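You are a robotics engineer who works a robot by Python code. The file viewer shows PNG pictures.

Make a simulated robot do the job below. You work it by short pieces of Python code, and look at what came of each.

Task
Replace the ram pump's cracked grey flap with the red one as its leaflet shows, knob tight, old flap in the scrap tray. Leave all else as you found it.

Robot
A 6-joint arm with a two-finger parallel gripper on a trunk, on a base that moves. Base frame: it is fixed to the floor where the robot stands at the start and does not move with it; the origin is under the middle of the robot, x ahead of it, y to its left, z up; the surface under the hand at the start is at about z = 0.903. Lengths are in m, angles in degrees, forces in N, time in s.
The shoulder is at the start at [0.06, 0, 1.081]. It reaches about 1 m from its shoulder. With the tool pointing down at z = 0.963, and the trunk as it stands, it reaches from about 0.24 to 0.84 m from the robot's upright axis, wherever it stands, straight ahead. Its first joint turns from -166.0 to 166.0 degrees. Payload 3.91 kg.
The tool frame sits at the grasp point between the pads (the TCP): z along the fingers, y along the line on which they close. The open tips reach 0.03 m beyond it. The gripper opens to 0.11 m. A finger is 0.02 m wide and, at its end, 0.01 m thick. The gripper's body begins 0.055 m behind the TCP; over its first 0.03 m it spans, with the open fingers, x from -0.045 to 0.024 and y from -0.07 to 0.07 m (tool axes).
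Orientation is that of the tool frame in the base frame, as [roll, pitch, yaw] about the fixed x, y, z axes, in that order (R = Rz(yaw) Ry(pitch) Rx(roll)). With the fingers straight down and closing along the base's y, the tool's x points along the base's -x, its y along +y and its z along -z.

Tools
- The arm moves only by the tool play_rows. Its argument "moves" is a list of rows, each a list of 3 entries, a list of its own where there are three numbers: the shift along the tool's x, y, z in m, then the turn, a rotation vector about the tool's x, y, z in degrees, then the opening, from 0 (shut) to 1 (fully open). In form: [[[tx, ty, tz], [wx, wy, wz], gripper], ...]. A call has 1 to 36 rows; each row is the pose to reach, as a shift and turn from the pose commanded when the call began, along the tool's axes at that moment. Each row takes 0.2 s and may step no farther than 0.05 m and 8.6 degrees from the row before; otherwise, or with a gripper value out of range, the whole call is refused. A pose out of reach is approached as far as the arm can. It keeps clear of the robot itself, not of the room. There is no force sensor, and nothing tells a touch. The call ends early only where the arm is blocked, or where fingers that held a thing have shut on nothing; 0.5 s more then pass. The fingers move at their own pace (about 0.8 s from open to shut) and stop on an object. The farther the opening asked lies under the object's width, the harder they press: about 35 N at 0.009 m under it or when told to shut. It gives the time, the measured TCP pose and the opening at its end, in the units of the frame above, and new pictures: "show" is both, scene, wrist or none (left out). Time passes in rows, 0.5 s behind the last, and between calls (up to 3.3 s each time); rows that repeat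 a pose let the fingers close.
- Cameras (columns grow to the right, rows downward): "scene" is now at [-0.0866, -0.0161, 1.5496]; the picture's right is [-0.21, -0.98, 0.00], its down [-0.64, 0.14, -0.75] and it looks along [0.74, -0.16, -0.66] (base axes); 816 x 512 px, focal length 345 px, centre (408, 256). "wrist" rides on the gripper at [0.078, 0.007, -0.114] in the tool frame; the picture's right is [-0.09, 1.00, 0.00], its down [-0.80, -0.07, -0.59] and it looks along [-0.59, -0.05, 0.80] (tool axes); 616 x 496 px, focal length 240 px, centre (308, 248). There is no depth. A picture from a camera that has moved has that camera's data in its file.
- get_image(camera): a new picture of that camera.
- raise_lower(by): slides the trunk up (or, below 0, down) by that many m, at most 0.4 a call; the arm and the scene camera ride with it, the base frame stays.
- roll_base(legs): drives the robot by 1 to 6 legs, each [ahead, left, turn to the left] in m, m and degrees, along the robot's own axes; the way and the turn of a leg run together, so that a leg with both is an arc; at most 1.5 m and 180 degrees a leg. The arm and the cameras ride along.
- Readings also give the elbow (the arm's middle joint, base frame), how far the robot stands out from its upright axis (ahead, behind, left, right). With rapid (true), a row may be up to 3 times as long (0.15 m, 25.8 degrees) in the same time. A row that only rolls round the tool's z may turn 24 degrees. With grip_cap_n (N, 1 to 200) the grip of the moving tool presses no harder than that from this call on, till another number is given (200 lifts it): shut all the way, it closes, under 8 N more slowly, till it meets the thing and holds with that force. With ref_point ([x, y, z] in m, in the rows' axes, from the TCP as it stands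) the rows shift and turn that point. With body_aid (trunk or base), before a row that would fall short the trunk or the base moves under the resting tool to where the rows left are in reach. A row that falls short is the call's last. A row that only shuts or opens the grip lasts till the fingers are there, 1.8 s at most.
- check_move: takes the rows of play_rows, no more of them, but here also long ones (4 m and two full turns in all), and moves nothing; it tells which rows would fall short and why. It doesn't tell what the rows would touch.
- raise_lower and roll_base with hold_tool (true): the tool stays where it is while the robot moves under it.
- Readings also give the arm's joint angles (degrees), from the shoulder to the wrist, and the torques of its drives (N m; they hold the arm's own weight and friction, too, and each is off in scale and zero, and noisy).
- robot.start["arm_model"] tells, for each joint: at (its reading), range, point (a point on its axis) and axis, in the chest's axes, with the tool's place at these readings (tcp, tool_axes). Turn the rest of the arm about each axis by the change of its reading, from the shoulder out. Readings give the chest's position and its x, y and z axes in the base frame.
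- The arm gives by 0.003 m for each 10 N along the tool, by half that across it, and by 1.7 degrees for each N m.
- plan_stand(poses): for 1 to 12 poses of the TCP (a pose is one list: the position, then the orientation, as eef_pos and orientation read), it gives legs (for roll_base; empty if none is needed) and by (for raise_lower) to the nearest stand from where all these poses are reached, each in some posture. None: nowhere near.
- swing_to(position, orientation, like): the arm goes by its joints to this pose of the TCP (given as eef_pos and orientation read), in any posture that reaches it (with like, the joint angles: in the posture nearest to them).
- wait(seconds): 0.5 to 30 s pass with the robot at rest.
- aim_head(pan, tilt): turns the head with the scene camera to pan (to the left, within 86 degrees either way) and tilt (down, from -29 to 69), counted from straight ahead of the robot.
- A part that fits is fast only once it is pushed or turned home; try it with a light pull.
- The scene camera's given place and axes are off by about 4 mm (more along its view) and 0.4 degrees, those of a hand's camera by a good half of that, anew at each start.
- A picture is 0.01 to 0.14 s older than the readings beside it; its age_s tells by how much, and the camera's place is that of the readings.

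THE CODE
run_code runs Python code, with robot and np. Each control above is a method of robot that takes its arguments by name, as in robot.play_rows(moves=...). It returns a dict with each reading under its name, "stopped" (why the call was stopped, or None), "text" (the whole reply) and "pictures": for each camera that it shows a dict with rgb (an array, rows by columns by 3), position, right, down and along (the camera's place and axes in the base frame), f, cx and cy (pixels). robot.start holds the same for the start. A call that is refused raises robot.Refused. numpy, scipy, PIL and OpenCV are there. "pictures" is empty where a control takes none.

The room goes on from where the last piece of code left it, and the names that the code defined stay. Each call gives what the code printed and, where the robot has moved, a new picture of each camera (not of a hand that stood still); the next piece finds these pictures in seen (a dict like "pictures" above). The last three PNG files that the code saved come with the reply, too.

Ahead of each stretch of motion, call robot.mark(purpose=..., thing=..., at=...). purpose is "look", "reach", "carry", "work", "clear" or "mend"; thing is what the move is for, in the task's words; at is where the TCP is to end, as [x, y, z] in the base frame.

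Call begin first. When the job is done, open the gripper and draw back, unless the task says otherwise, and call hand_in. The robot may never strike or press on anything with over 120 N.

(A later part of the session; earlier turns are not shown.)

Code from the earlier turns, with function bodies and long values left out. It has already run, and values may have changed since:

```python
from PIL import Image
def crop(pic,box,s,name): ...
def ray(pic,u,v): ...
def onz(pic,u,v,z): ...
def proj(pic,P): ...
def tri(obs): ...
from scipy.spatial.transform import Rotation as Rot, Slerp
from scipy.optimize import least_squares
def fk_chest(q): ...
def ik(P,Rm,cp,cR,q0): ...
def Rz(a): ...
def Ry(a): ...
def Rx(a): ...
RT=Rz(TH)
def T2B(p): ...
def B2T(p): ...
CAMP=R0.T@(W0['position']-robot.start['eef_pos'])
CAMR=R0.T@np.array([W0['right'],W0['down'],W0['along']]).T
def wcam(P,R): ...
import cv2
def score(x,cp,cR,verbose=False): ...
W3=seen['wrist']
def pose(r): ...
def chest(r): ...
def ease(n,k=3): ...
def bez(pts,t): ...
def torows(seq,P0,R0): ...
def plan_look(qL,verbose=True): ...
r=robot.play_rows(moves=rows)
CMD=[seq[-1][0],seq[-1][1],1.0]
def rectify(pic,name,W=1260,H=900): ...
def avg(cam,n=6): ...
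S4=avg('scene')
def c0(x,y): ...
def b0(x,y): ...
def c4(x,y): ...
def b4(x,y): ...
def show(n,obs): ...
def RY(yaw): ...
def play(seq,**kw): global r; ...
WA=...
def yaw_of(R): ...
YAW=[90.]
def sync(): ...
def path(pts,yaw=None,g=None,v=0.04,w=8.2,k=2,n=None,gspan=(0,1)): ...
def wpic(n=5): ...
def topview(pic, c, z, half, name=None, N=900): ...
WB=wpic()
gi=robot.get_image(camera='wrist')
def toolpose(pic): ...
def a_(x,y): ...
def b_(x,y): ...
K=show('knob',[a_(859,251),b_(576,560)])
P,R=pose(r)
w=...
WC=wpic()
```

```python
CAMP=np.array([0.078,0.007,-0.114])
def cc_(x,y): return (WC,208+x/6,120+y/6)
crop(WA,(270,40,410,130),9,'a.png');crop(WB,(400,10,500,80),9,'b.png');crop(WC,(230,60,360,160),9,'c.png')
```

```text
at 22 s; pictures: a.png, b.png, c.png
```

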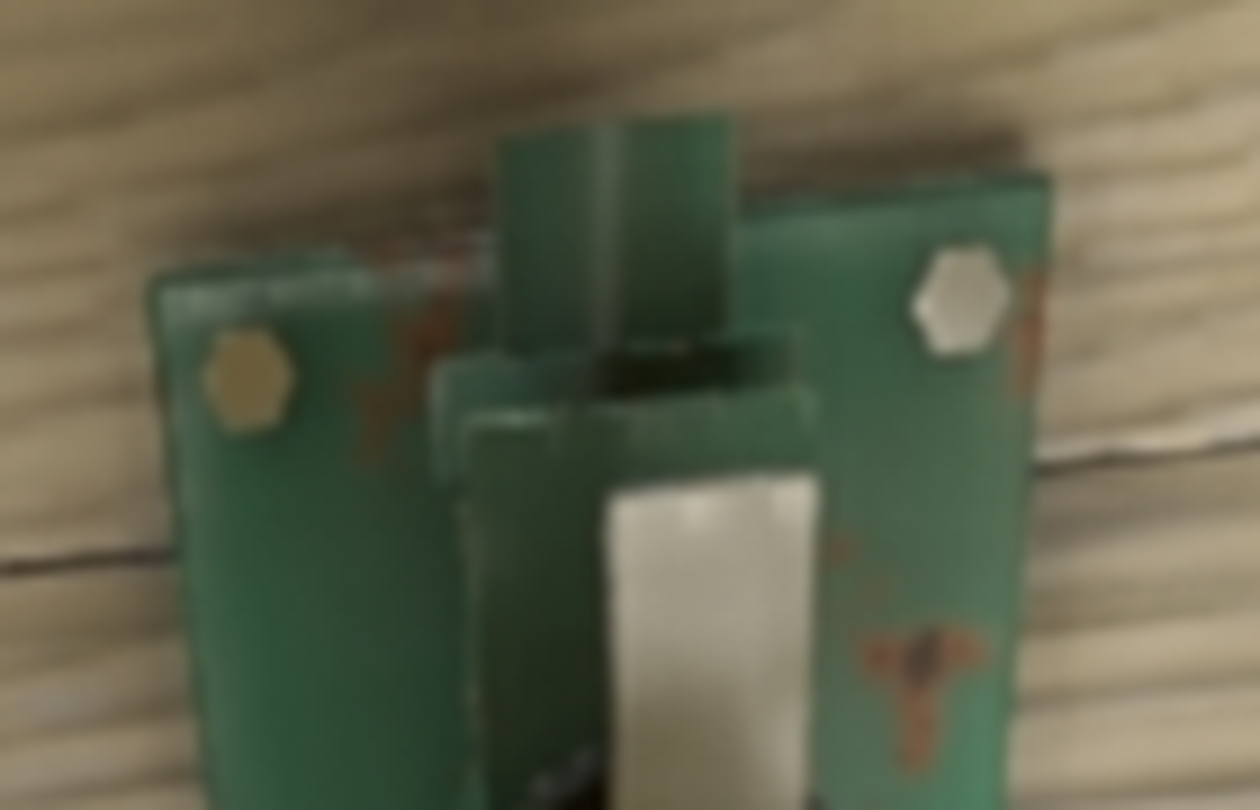

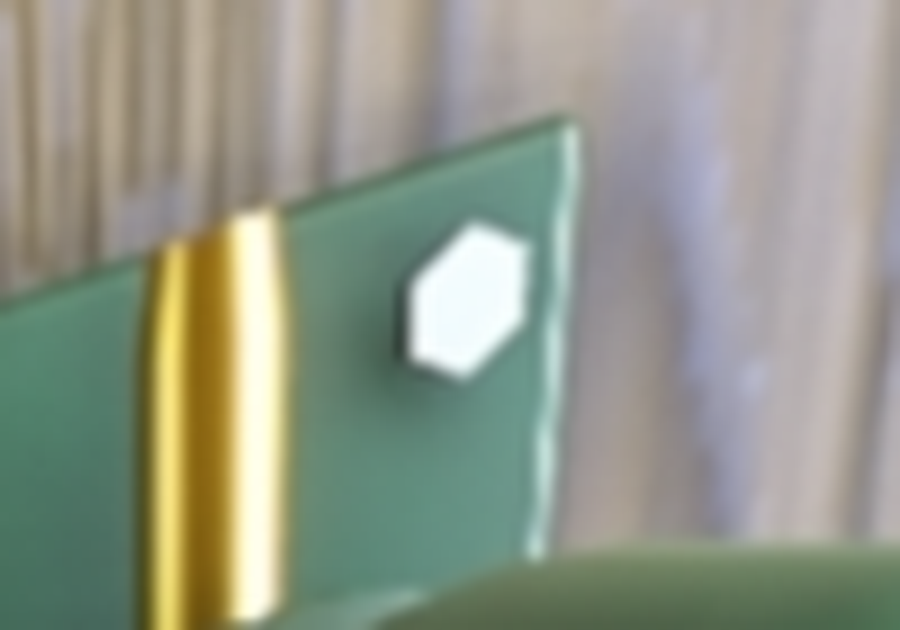

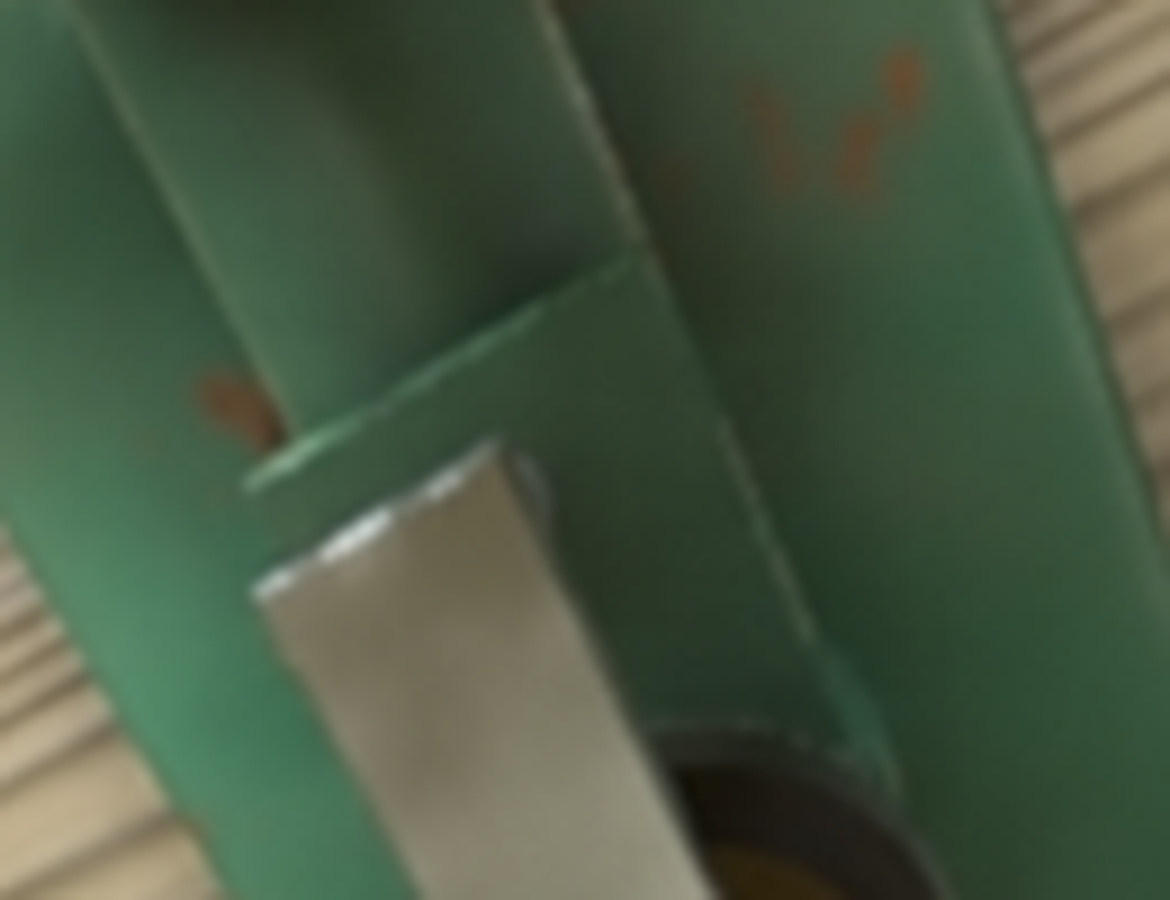

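```python
def a2(x,y): return (WA,270+x/9,40+y/9)
def b2(x,y): return (WB,400+x/9,10+y/9)
def c2(x,y): return (WC,230+x/9,60+y/9)
FE={'knob':[a_(859,251),b_(576,560),cc_(607,488),c0(817,537),c4(917,229)],
'barFL':[a_(893,505),b_(972,328),c2(253,594),c0(692,588),c4(683,333)],
'barBL':[a_(790,515),b_(985,476),c2(502,447),c0(695,552),c4(695,277)],
'barFR':[a2(817,478),b_(187,548),cc_(836,712),c0(945,592)],
'barBR':[a2(612,500),b_(243,670),cc_(710,778),c0(943,556)],
'boltFR':[a2(962,300),b_(195,131),c0(952,844)],
'boltBR':[a2(248,380),cc_(958,356)],
'boltFL':[a_(953,644),b2(468,301),c0(448,831),c4(340,842)],
'rust':[a2(925,655),b_(422,66),c0(853,845),c4(1135,750)],
'deckFL':[b_(900,147),c2(243,487),c0(682,712),c4(750,563)],
'deckFR':[a2(810,385),b_(226,340)],
'deckBR':[a2(467,415),cc_(858,492)],
'standFR':[(WA,211,129),(WB,323.5,252.5),(WC,477,82.5)],
'boardFL':[(WB,117,62.5),cc_(470,958),b0(178,512)],
}
TIPS=[(0.1101,-1,1,a_(97,549)),(0.1101,-1,-1,a_(142,688)),(0.1101,1,1,a_(1115,470)),(0.1101,1,-1,a_(1093,620)),
(0.088,-1,1,b_(197,718)),(0.088,-1,-1,b_(238,860)),(0.088,1,1,b_(1012,657)),(0.088,1,-1,b_(997,803)),
(0.0606,-1,1,cc_(316,528)),(0.0606,-1,-1,cc_(347,672)),(0.0606,1,1,cc_(877,484)),(0.0606,1,-1,cc_(870,635))]
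CAL={'w':np.zeros(6),'s':np.zeros(6)}
def fix(pic,cal=None,d=None):
    if pic.get('fixed'): return pic
    c=(cal or CAL)['w' if pic['f']<300 else 's']
    M=np.array([pic['right'],pic['down'],pic['along']]).T
    pos=pic['position']+M@c[:3];M=M@Rot.from_rotvec(c[3:]).as_matrix()
    if d is not None: pos=pos+d[:3];M=Rot.from_rotvec(d[3:]).as_matrix()@M
    o=dict(pic);o.update(position=pos,right=M[:,0],down=M[:,1],along=M[:,2],fixed=True);return o
TOOLCAM=wcam(np.zeros(3),np.eye(3))
def bundle(verbose=True):
    names=list(FE);pics=[]
    for n in names:
        for o in FE[n]:
            if not any(o[0] is q for q in pics): pics.append(o[0])
    idx=lambda q:[i for i,z in enumerate(pics) if z is q][0]
    X0=np.r_[np.zeros(12),[0.01,0.03,0],np.zeros(6*len(pics)),np.ravel([tri(FE[n])[0] for n in names])]
    def f(X,out=None):
        cal={'w':X[:6],'s':X[6:12]};hw,zt,dy=X[12:15];D=X[15:15+6*len(pics)].reshape(-1,6);Pn=X[15+6*len(pics):].reshape(-1,3)
        fp=[fix(q,cal,d) for q,d in zip(pics,D)]
        res=[X[:3]/.0025,X[3:6]/np.radians(.25),X[6:9]/[.004,.004,.008],X[9:12]/np.radians(.4),[(hw-.01)/.001,(zt-.03)/.0007,dy/.0005],(D[:,:3]/.0005).ravel(),(D[:,3:]/np.radians(.06)).ravel()]
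        for n,P in zip(names,Pn):
            e=[proj(fp[idx(q)],P)-[u,v] for q,u,v in FE[n]]
            res.append(np.ravel(e)/.4)
            if out is not None:
                out[n]=B2T(P)
                if verbose: print(n,B2T(P),np.round(e,1).tolist())
        tc=fix(TOOLCAM,cal)
        e=[proj(tc,[sx*hw,sy*(w/2+dy),zt])-o[1:] for w,sy,sx,o in TIPS];res.append(np.ravel(e)/.8)
        if out is not None and verbose: print('tips',np.round(e,1).tolist())
        return np.concatenate(res)
    s=least_squares(f,X0,loss='soft_l1',x_scale=1e-3);out={};f(s.x,out)
    sd=np.sqrt(np.diag(np.linalg.inv(s.jac.T@s.jac)))
    CAL['w']=s.x[:6];CAL['s']=s.x[6:12]
    print('wrist',s.x[:3]*1000,np.degrees(s.x[3:6]),'scene',s.x[6:9]*1000,np.degrees(s.x[9:12]),s.x[12:15],'sd first',sd[15+6*len(pics):][:3])
    print('cam in tool',fix(TOOLCAM)['position'])
    return out
PT=bundle()
```

```text
knob [ 0.5515 -0.0553  1.0548] [[-0.0, 0.1], [0.2, -0.3], [0.3, 0.1], [0.6, 0.1], [-0.2, -0.1]]
barFL [0.5405 0.0044 1.0357] [[-0.1, -0.1], [-0.3, 0.1], [-0.1, -0.0], [-0.2, -1.4], [-0.7, 0.8]]
barBL [0.5625 0.0046 1.0349] [[-0.3, -0.6], [0.2, 0.3], [-0.6, 0.1], [-0.4, 0.3], [0.2, -0.2]]
barFR [ 0.5442 -0.1149  1.0295] [[-4.7, -0.2], [2.7, -0.0], [-17.9, 4.3], [0.0, 0.1]]
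barBR [ 0.5614 -0.1146  1.0386] [[1.8, 0.2], [-1.0, -0.1], [20.5, -7.9], [0.2, -0.3]]
boltFR [ 0.4968 -0.1256  0.9071] [[-0.0, -0.0], [0.0, -0.0], [-0.0, -0.0]]
boltBR [ 0.6059 -0.125   0.9062] [[0.3, -0.0], [0.2, -0.1]]
boltFL [0.4958 0.1243 0.9063] [[-0.1, 0.6], [0.0, -0.0], [0.3, 0.4], [0.1, -0.1]]
rust [ 0.4981 -0.0769  0.903 ] [[-0.1, 0.4], [-0.3, 0.0], [0.0, -0.0], [0.1, 0.1]]
deckFL [0.5278 0.0085 0.9635] [[0.3, -0.3], [0.2, 0.0], [0.2, -0.1], [0.1, -0.1]]
deckFR [ 0.5282 -0.1196  0.9598] [[0.3, -0.2], [0.4, 0.1]]
deckBR [ 0.5753 -0.12    0.9574] [[-0.4, 0.0], [-0.3, 0.1]]
standFR [ 0.7498 -0.0762  0.897 ] [[0.1, -0.1], [-0.2, 1.1], [-0.2, -0.2]]
boardFL [ 0.4147 -0.2432  0.903 ] [[-0.1, -0.1], [1.1, -0.0], [-0.8, 0.1]]
tips [[0.1, -0.4], [0.3, -0.1], [-0.4, -0.3], [-0.2, -0.2], [-0.3, 0.2], [-0.5, 0.1], [-0.6, -0.1], [-0.4, 0.5], [0.2, 0.3], [0.4, 0.1], [0.5, 0.4], [0.9, -0.1]]
wrist [-0.4325 -1.7041 -0.3376] [ 0.1092 -0.0527 -0.1975] scene [-1.4226  1.7629  1.2665] [ 0.0439  0.1172 -0.1864] [0.0094 0.0299 0.0006] sd first [0.0004 0.0005 0.0012]
cam in tool [ 0.0796  0.0067 -0.1133]
at 22 s; pictures: none, as the robot has not moved
```

```python
FE['barFR'][2]=cc_(710,778);FE['barBR'][2]=cc_(836,712)
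FE['barFL']=FE['barFL'][:3]
PT=bundle()
K=PT['knob']
Image.fromarray(np.hstack([topview(fix(w),K,K[2],0.025,N=500) for w in (WA,WB,WC)])).save('a.png')
for w,pts in ((fix(WC),[cc_(478,545),cc_(558,606),cc_(668,602),cc_(743,532),cc_(733,425),cc_(658,353)]),(fix(WB),[b_(452,588),b_(519,667),b_(612,675),b_(691,617),b_(540,432),b_(463,490)])):
    for o in pts:
        d=B2T(onz(w,o[1],o[2],K[2]))-K;print(round(np.hypot(d[0],d[1]),4),round(np.degrees(np.arctan2(d[1],d[0])),1))
print(B2T(toolpose(WC)[0]),B2T(CMD[0]))
```

```text
knob [ 0.5515 -0.0553  1.0546] [[-0.0, -0.1], [0.2, -0.3], [0.2, 0.1], [0.5, -0.0], [-0.4, -0.0]]
barFL [0.5405 0.0046 1.0356] [[-0.1, -0.0], [-0.2, 0.1], [-0.3, -0.1]]
barBL [0.5626 0.0046 1.0345] [[-0.4, -0.7], [0.1, 0.3], [-0.6, 0.1], [-0.5, 0.2], [0.0, -0.1]]
barFR [ 0.5408 -0.1148  1.0375] [[0.1, 0.2], [-0.6, -0.2], [0.2, -0.6], [0.3, -1.8]]
barBR [ 0.5627 -0.1147  1.0351] [[-0.0, 0.0], [0.3, -0.3], [0.3, 0.5], [-0.0, 0.2]]
boltFR [ 0.4966 -0.1256  0.9067] [[0.0, -0.1], [0.1, -0.0], [-0.0, -0.1]]
boltBR [ 0.606  -0.125   0.9062] [[0.2, -0.0], [0.2, -0.1]]
boltFL [0.4957 0.1244 0.9064] [[-0.0, 0.5], [-0.0, 0.0], [0.2, 0.3], [0.1, -0.1]]
rust [ 0.498  -0.0769  0.9026] [[-0.1, 0.3], [-0.3, 0.0], [0.0, -0.1], [0.1, 0.2]]
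deckFL [0.5278 0.0085 0.9631] [[0.3, -0.2], [0.2, 0.1], [0.1, -0.1], [0.1, 0.0]]
deckFR [ 0.5281 -0.1197  0.9596] [[0.3, -0.3], [0.5, 0.1]]
deckBR [ 0.5754 -0.12    0.9573] [[-0.5, 0.0], [-0.4, 0.1]]
standFR [ 0.7501 -0.0762  0.8969] [[0.0, -0.1], [-0.1, 1.2], [-0.2, -0.2]]
boardFL [ 0.4144 -0.2433  0.9027] [[-0.1, -0.1], [1.0, -0.0], [-0.7, 0.1]]
tips [[0.2, -0.4], [0.4, -0.1], [-0.4, -0.3], [-0.2, -0.2], [-0.3, 0.2], [-0.4, 0.1], [-0.6, -0.1], [-0.3, 0.5], [0.2, 0.3], [0.4, 0.1], [0.6, 0.3], [0.9, -0.1]]
wrist [-0.4076 -1.7133 -0.5546] [ 0.1023 -0.0636 -0.1784] scene [-0.3425  1.0742  1.9691] [-0.0384  0.055  -0.1285] [0.0094 0.0299 0.0006] sd first [0.0004 0.0005 0.0012]
cam in tool [ 0.0797  0.0067 -0.1134]
0.0188 178.1
0.0183 -138.5
0.0181 -90.7
0.0183 -45.3
0.0175 3.5
0.0187 45.8
0.0189 -90.0
0.0193 -43.0
0.0188 -0.8
0.0183 45.1
0.0177 -178.0
0.0183 -134.9
[ 0.5508 -0.0547  1.1091] [ 0.552  -0.0545  1.108 ]
at 22 s; pictures: a.png
```

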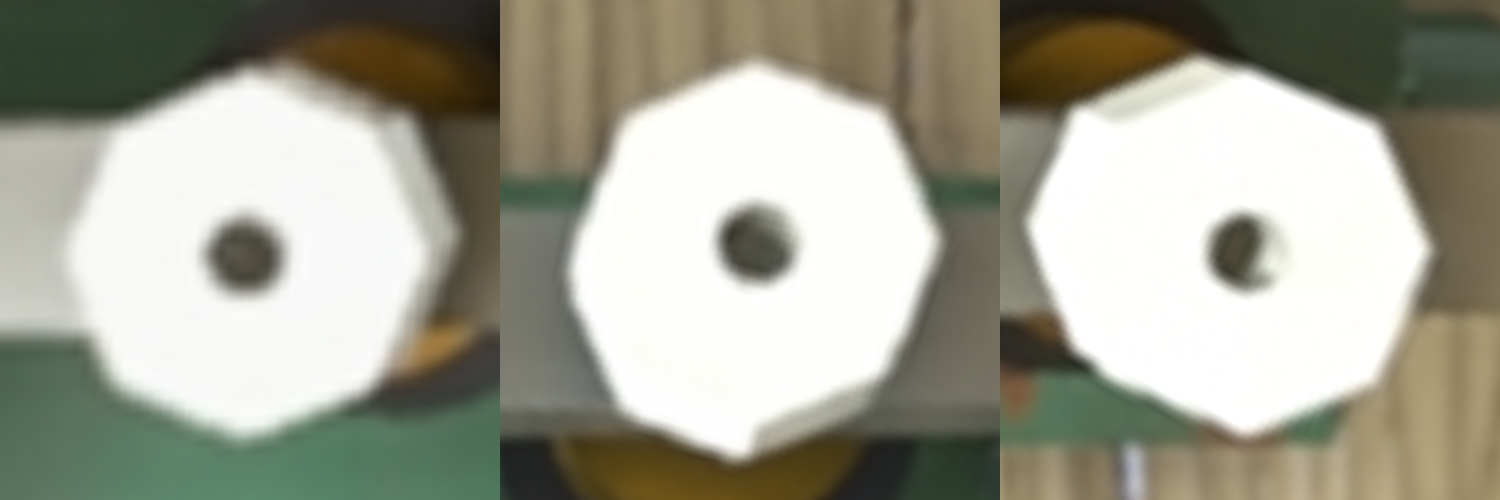

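```python
CMD[0]=toolpose(WC)[0].copy()
AX=np.array([0.5515,-0.0552])
def at(z,xy=None):
    xy=AX if xy is None else xy
    return np.array([xy[0],xy[1],z])
def grip(g): return [(CMD[0].copy(),CMD[1].copy(),g)]
def chain(*fs):
    """build several segments into one row list"""
    keep=list(CMD);out=[]
    for f in fs:
        s=f();out+=s;CMD[:]=[s[-1][0],s[-1][1],s[-1][2]]
    CMD[:]=keep;return out
def mark(p_,t,a): robot.mark(purpose=p_,thing=t,at=[float(x) for x in T2B(a)])
def look(name='a.png',box=(228,140,388,290),s=6):
    w=wpic();crop(w,box,s,name);P,R=toolpose(w)
    print('   cam-derived',B2T(P),'d mm',(B2T(P-CMD[0])*1000).round(1),'yaw',round(yaw_of(R),2));return w
play(chain(lambda:path([at(1.069)],yaw=-112.5,g=0.45,v=0.015),lambda:grip(0.)))
WD=look('a.png')
mark('work','knob',at(1.07))
play(path([at(1.0698)],yaw=-22.5,w=8.4))
WE=look('b.png')
```

```text
t 24.5 stopped None pos [ 0.5524 -0.056   1.0699] err mm [ 0.9 -0.8  0.9] rot err [ 0.17  0.15 -0.1 ] w 0.0345 
   q [-39.2, 21.0, 0.0, 99.2, 0.3, 59.6, 151.7] tau [-0.44, -13.98, 0.63, -5.92, -0.7, 0.38, -0.07]
   cam-derived [ 0.5509 -0.0558  1.0704] d mm [-0.6 -0.6  1.4] yaw -112.69
t 27.2 stopped None pos [ 0.5521 -0.0551  1.0702] err mm [0.6 0.1 0.4] rot err [-0.15  0.17 -0.2 ] w 0.0345 
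   q [-39.3, 21.2, 0.0, 99.0, 0.0, 60.0, 62.1] tau [-0.46, -13.72, 0.53, -5.65, -0.67, 0.51, -0.11]
   cam-derived [ 0.5522 -0.056   1.0693] d mm [ 0.7 -0.8 -0.5] yaw -22.74
at 27 s; pictures: scene, wrist, a.png, b.png
```

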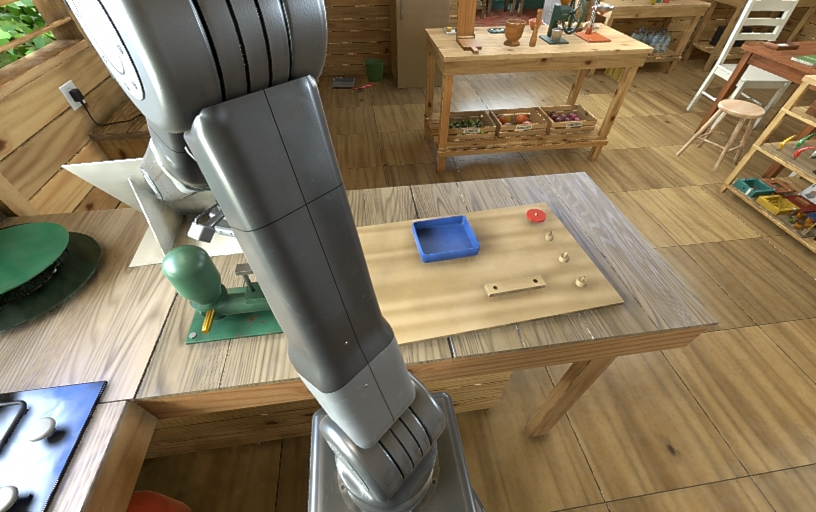

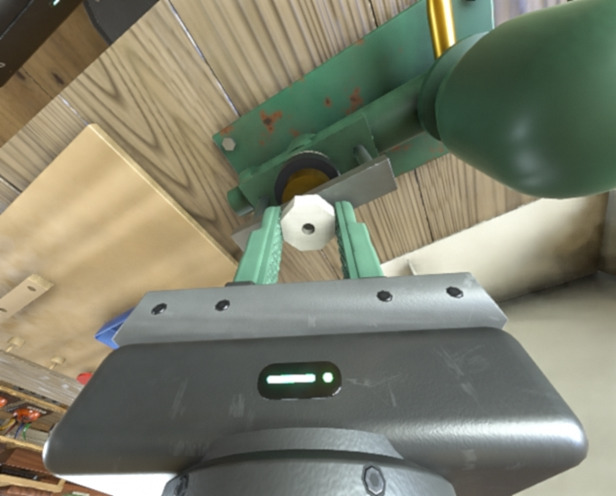

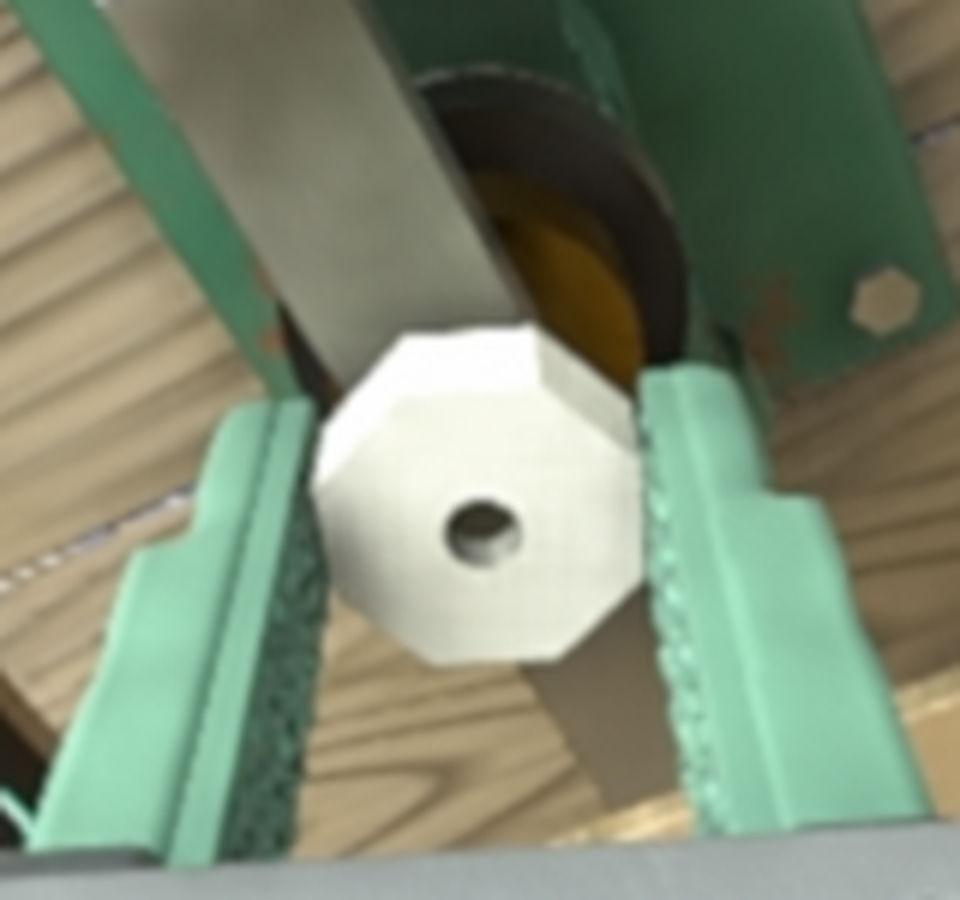

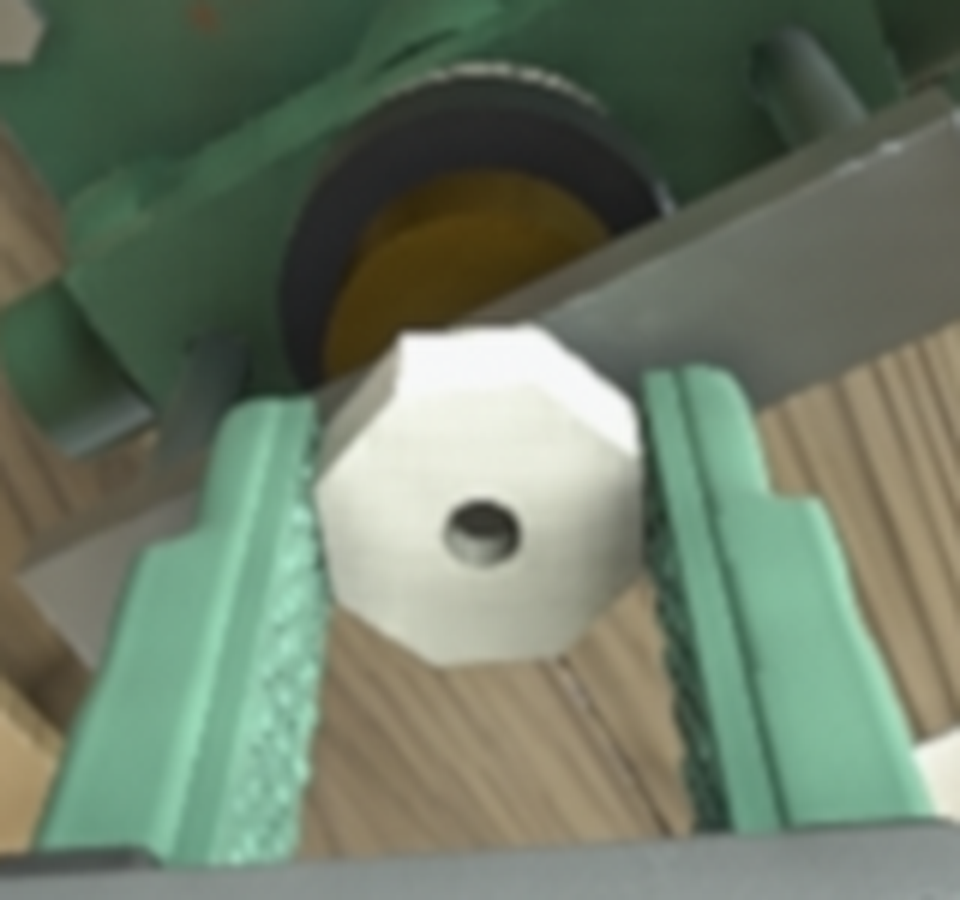

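```python
sq=path([at(1.0725)],yaw=202.5,w=16)
try:
    play(sq)
except robot.Refused as e:
    print(e);YAW[0]=-22.5
    play(path([at(1.0725)],yaw=202.5,w=8.4))
WF=look('a.png')
```

```text
t 30.8 stopped None pos [ 0.5522 -0.0562  1.071 ] err mm [ 0.7 -1.  -1.5] rot err [0.18 0.08 0.  ] w 0.0345 
   q [-39.3, 20.9, 0.0, 99.2, 0.2, 59.8, -163.2] tau [0.8, -15.79, 0.52, -9.43, -1.65, -0.18, -0.16]
   cam-derived [ 0.5509 -0.0546  1.0703] d mm [-0.6  0.6 -2.2] yaw -157.64
at 31 s; pictures: scene, wrist, a.png
```

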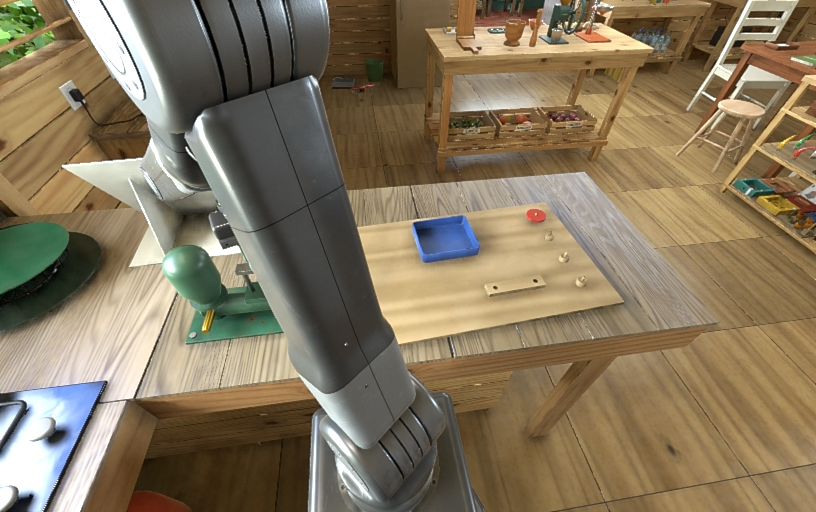

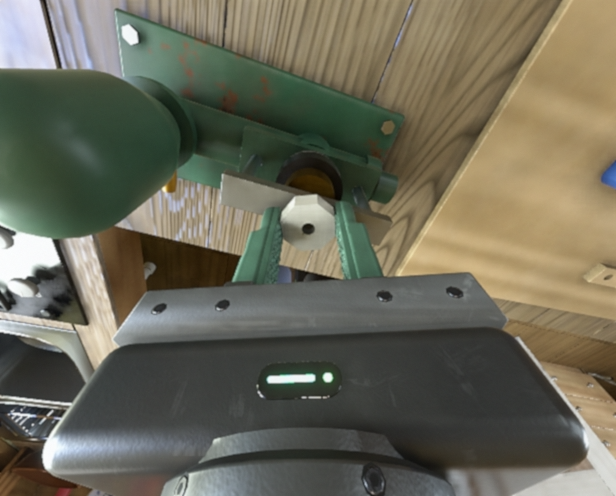

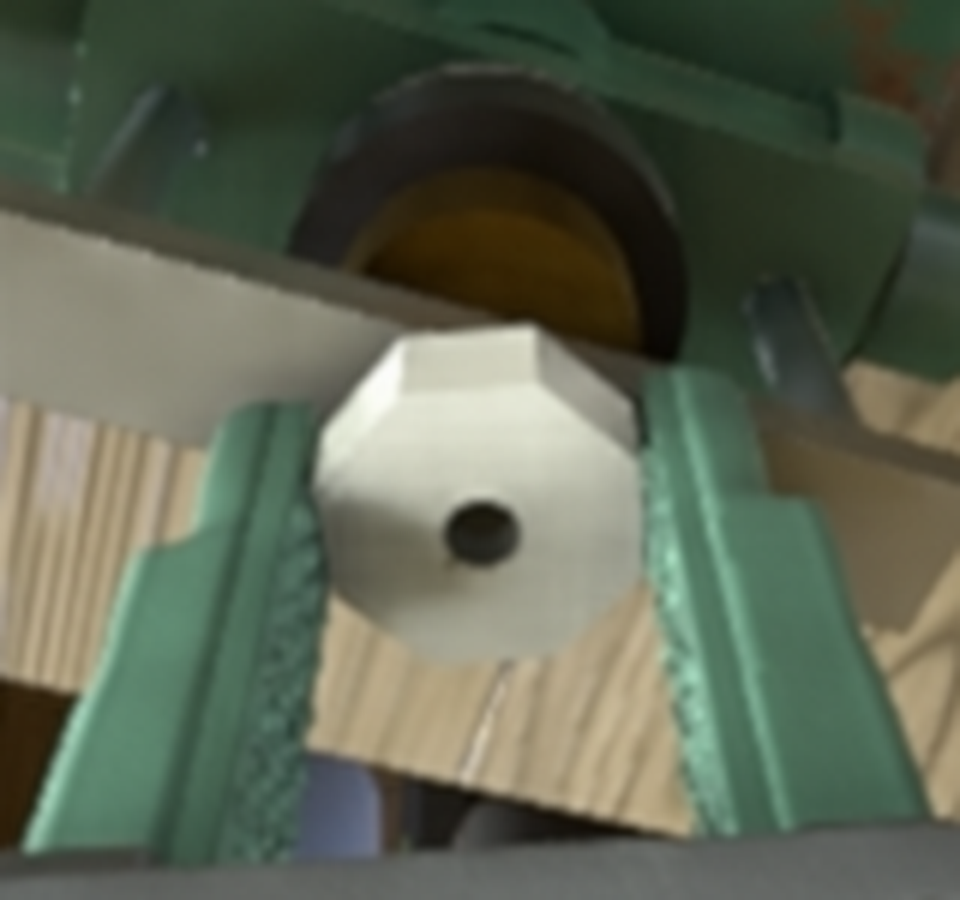

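```python
def unscrew(z0):
    play(chain(lambda:path([at(z0)],n=1),lambda:grip(0.43),lambda:path([at(z0)],yaw=-112.5,w=23.5),lambda:grip(0.),lambda:path([at(z0+0.0033)],yaw=202.5,w=20)))
unscrew(1.0702)
WG=look('a.png')
```

```text
t 39.3 stopped None pos [ 0.5498 -0.0561  1.0721] err mm [-1.7 -0.9 -1.4] rot err [0.2 0.3 0.1] w 0.0345 
   q [-39.3, 20.8, 0.0, 99.1, 0.3, 60.1, -163.4] tau [0.89, -15.88, 0.52, -9.78, -1.55, -0.12, -0.09]
   cam-derived [ 0.5503 -0.0545  1.072 ] d mm [-1.2  0.7 -1.5] yaw -157.45
at 39 s; pictures: scene, wrist, a.png
```

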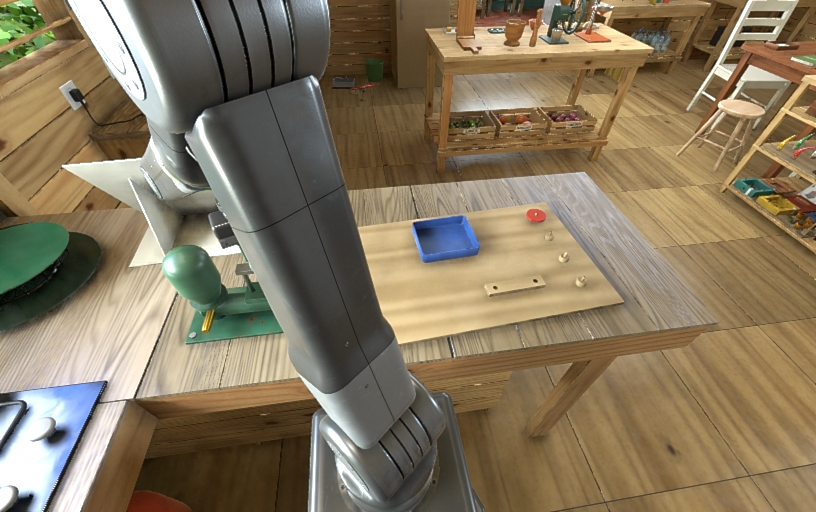

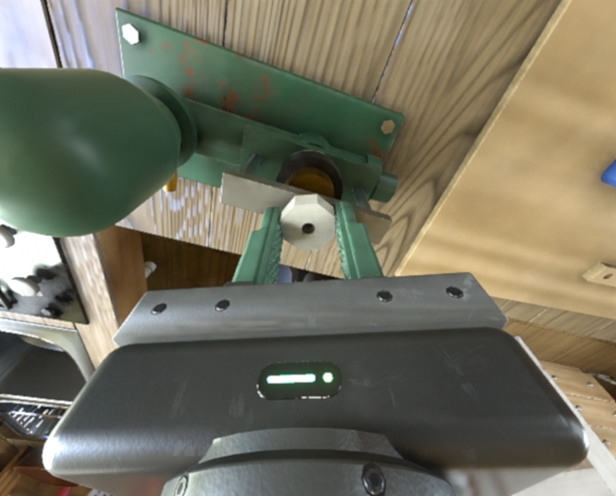

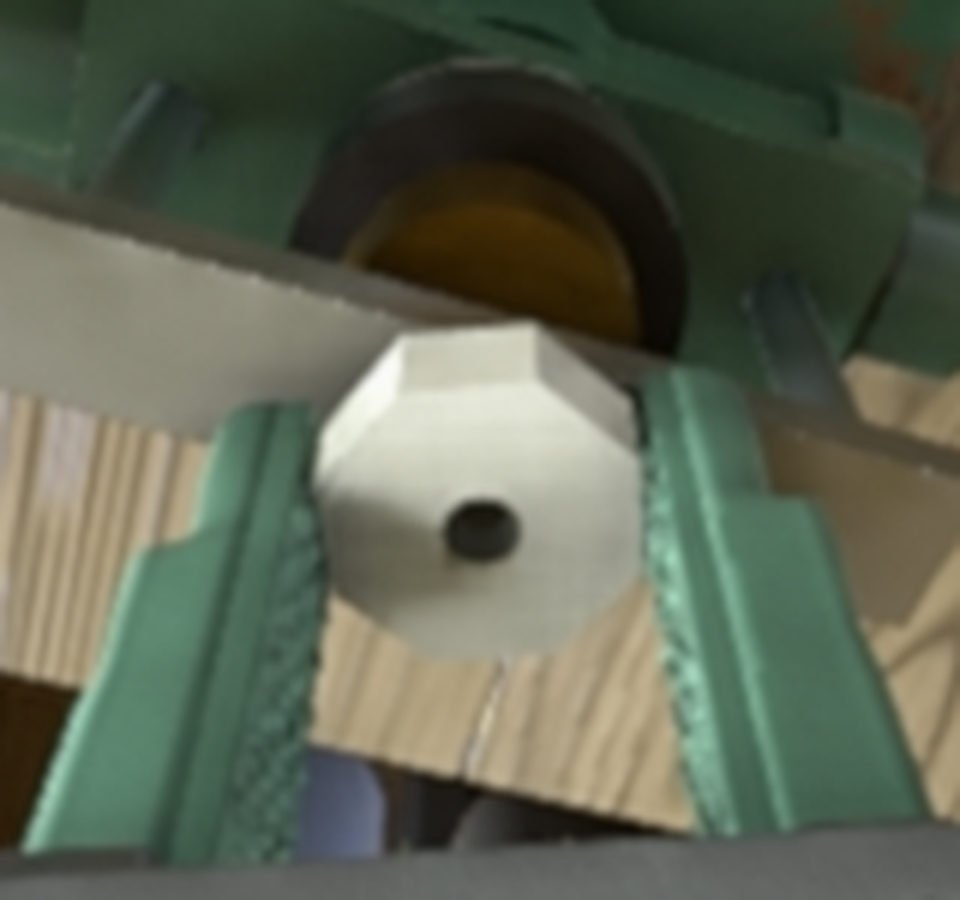

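```python
unscrew(1.0713)
WH=look('a.png')
```

```text
t 47.7 stopped None pos [ 0.5518 -0.0552  1.073 ] err mm [ 0.3  0.  -1.6] rot err [ 0.3 -0.2  0.1] w 0.034 
   q [-39.4, 20.6, 0.0, 99.1, 0.1, 60.0, -163.1] tau [-0.33, -15.25, 0.23, -7.5, -1.01, 0.28, -0.07]
   cam-derived [ 0.5513 -0.0544  1.0724] d mm [-0.2  0.8 -2.2] yaw -157.52
at 48 s; pictures: scene, wrist, a.png
```

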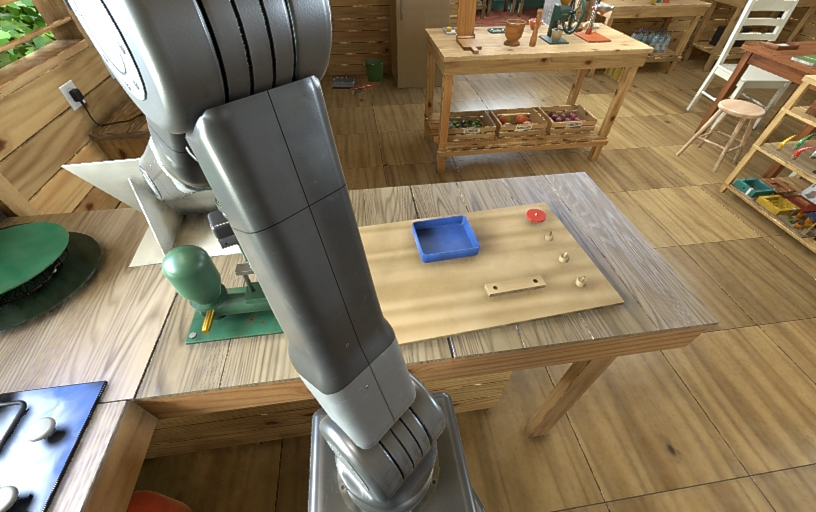

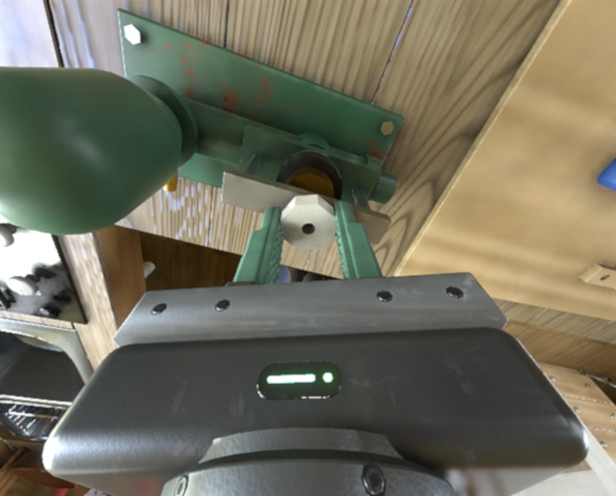

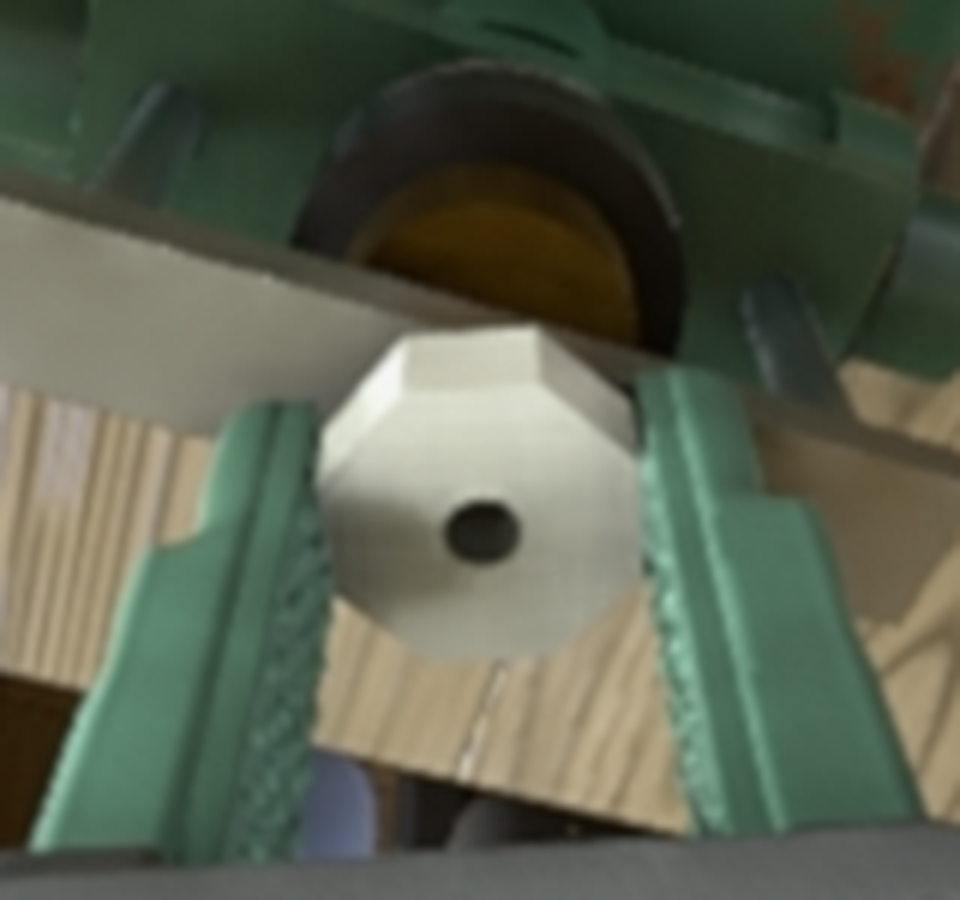

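```python
KXY=np.array([0.47,-0.29])
mark('carry','knob',at(0.938,KXY))
play(path([at(1.0795)],n=2))
if r['joint torques'][3]>-9.0:
    play(path([at(1.105)],v=0.008))
WI=look('a.png',(208,110,408,290))
```

```text
t 48.2 stopped None pos [ 0.5519 -0.0551  1.073 ] err mm [ 0.4  0.1 -6.5] rot err [0.09 0.04 0.  ] w 0.034 
   q [-39.4, 20.5, 0.0, 99.1, 0.1, 60.2, -163.0] tau [-1.33, -19.75, 0.72, -12.88, -1.41, -0.03, 0.0]
   cam-derived [ 0.5508 -0.055   1.0728] d mm [-0.7  0.2 -6.7] yaw -157.38
at 48 s; pictures: scene, wrist, a.png
```

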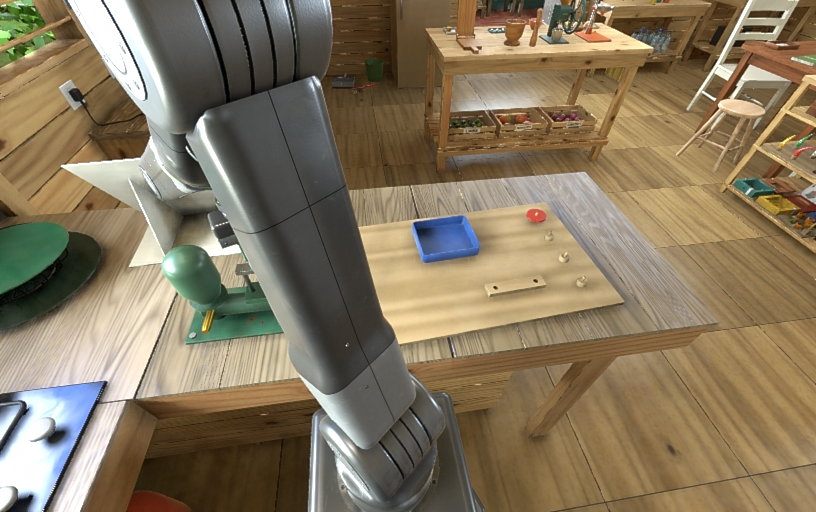

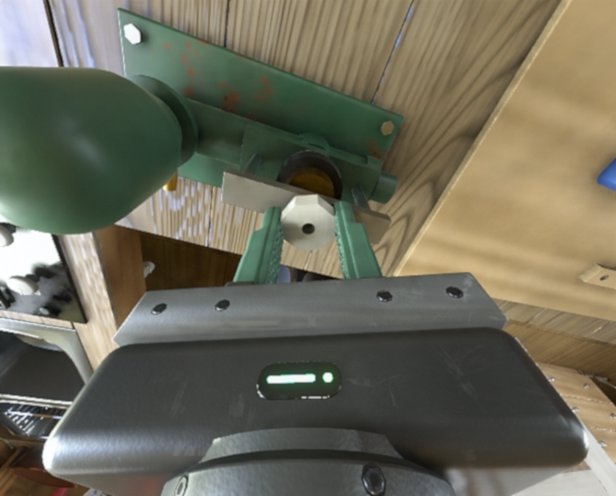

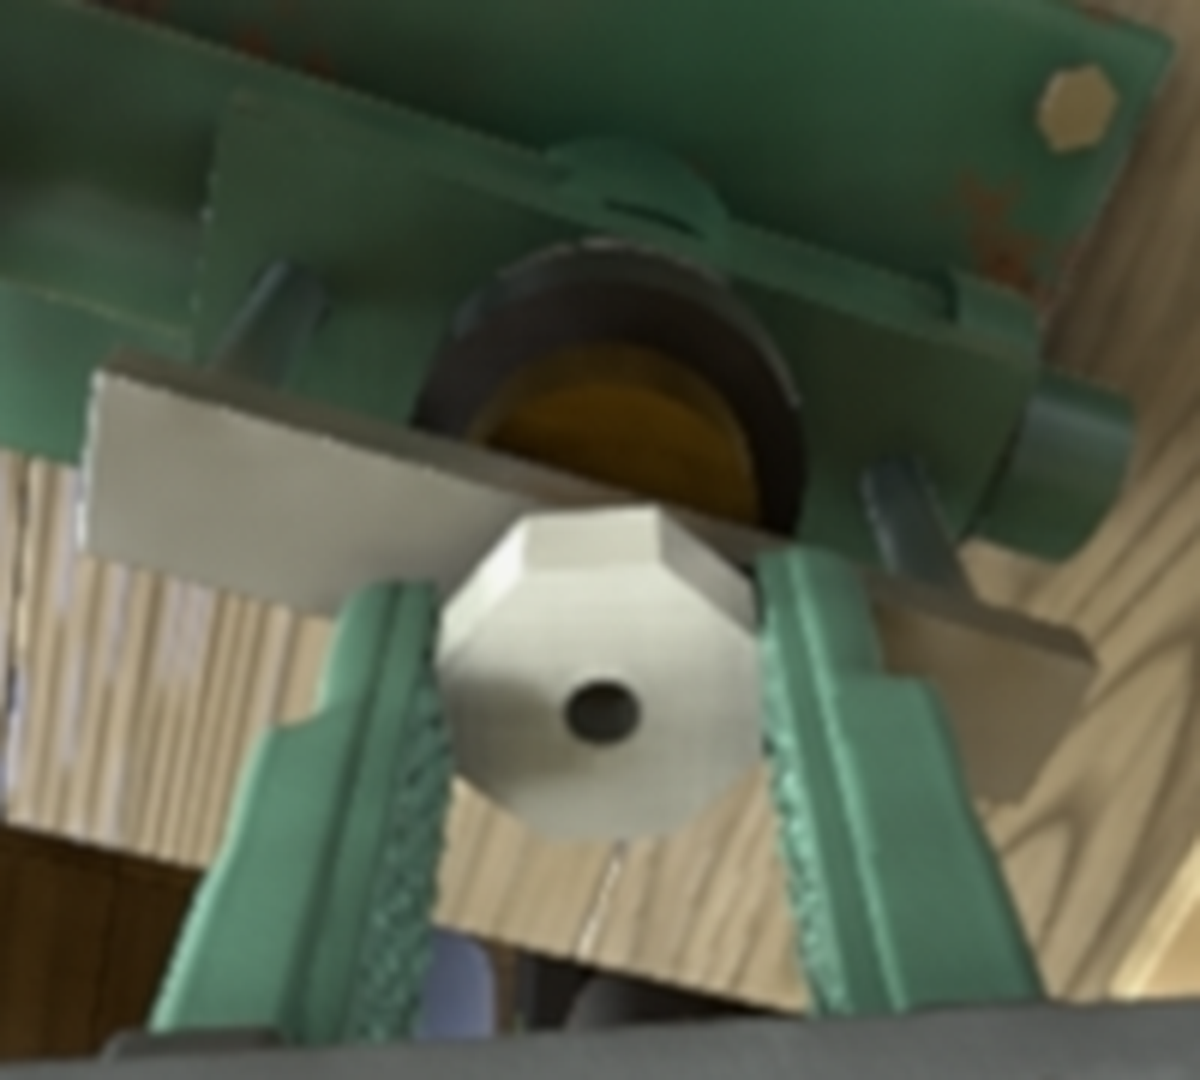

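```python
def unscrew(z0):
    play(chain(lambda:path([at(z0)],n=1),lambda:grip(0.43),lambda:path([at(z0)],yaw=-112.5,w=23.5),lambda:grip(0.),lambda:path([at(z0+0.0045)],yaw=202.5,w=20)))
mark('work','knob',at(1.077))
unscrew(1.0725)
WI=look('a.png')
```

```text
t 56.8 stopped None pos [ 0.5506 -0.0548  1.0747] err mm [-0.9  0.4 -2.3] rot err [-0.12  0.28  0.1 ] w 0.0339 
   q [-39.3, 20.7, 0.0, 98.7, 0.2, 60.8, -163.2] tau [0.56, -16.0, 0.71, -9.33, -1.4, -0.35, -0.08]
   cam-derived [ 0.5502 -0.0564  1.0744] d mm [-1.3 -1.2 -2.6] yaw -157.55
at 57 s; pictures: scene, wrist, a.png
```

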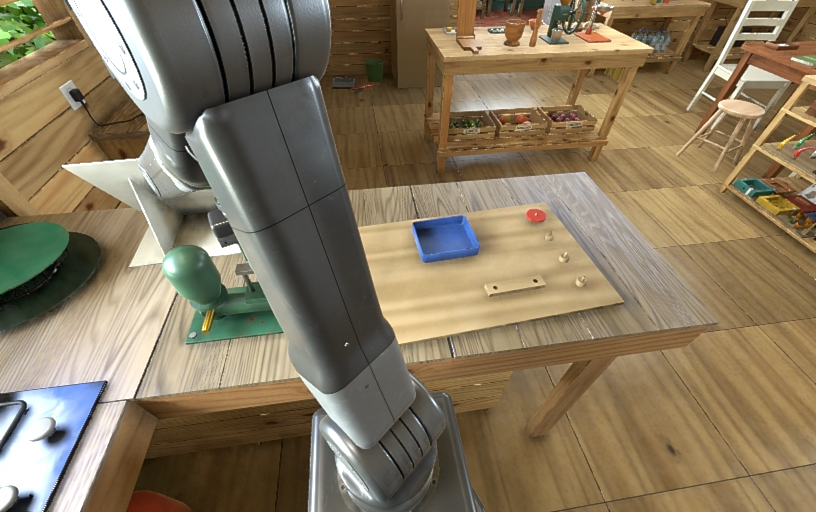

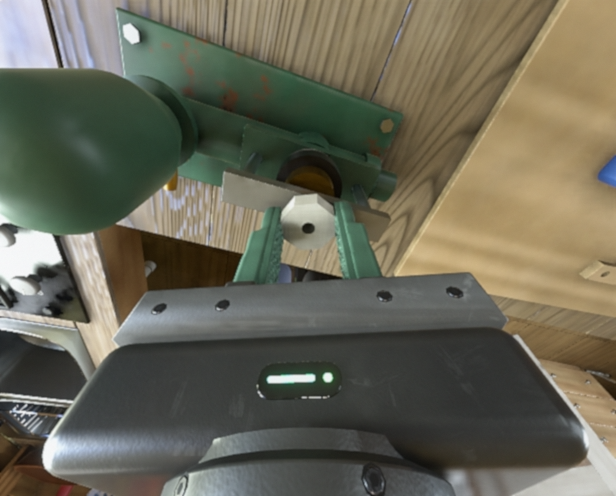

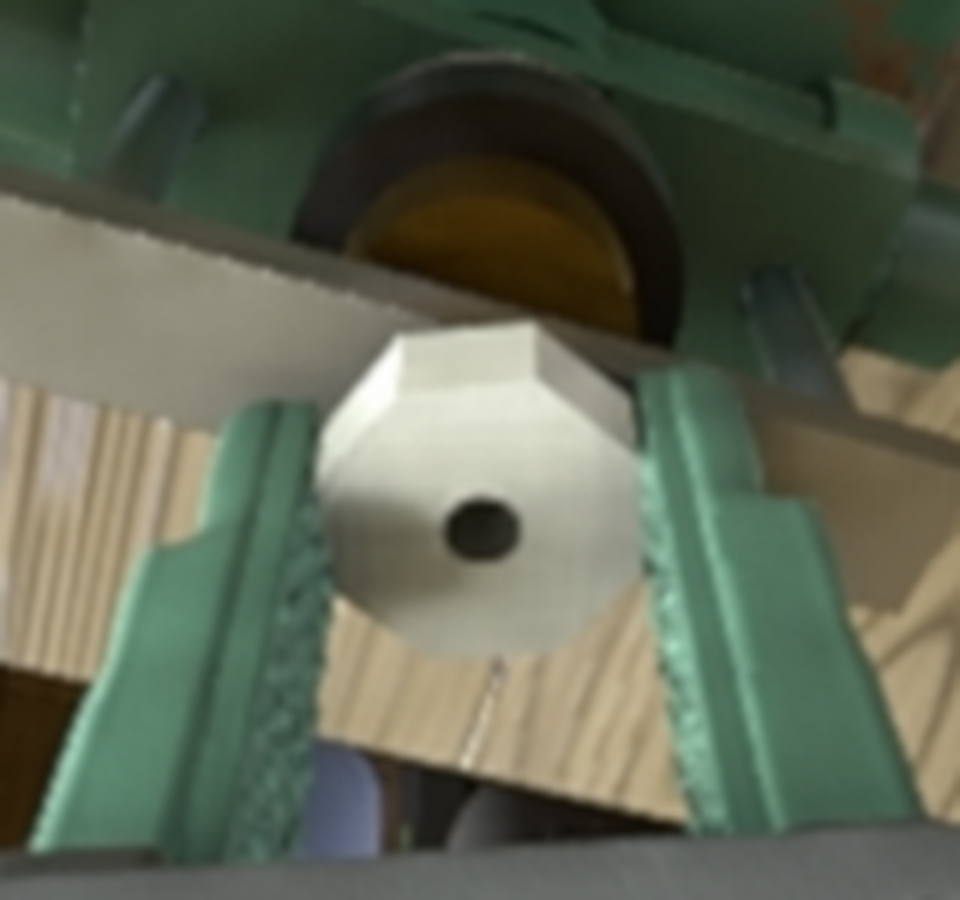

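```python
z0=1.0725;NS=4
for i in range(3):
    z0+=0.0011;NS+=1
    unscrew(z0)
    WI=look('a.png')
    e=((r['eef_pos'][2]+toolpose(WI)[0][2])/2-CMD[0][2])*1000;print(NS,z0,e)
    if e>-1.4 or r['stopped']: break
```

```text
t 65.4 stopped None pos [ 0.5505 -0.055   1.078 ] err mm [-1.   0.2 -0.1] rot err [0.32 0.02 0.  ] w 0.0347 
   q [-39.2, 20.2, 0.0, 98.6, 0.4, 61.1, -163.4] tau [0.28, -12.81, 0.38, -7.03, -0.8, 0.12, -0.08]
   cam-derived [ 0.5502 -0.0559  1.0786] d mm [-1.3 -0.7  0.5] yaw -157.5
5 1.0736 0.18785479571170605
at 65 s; pictures: scene, wrist, a.png
```

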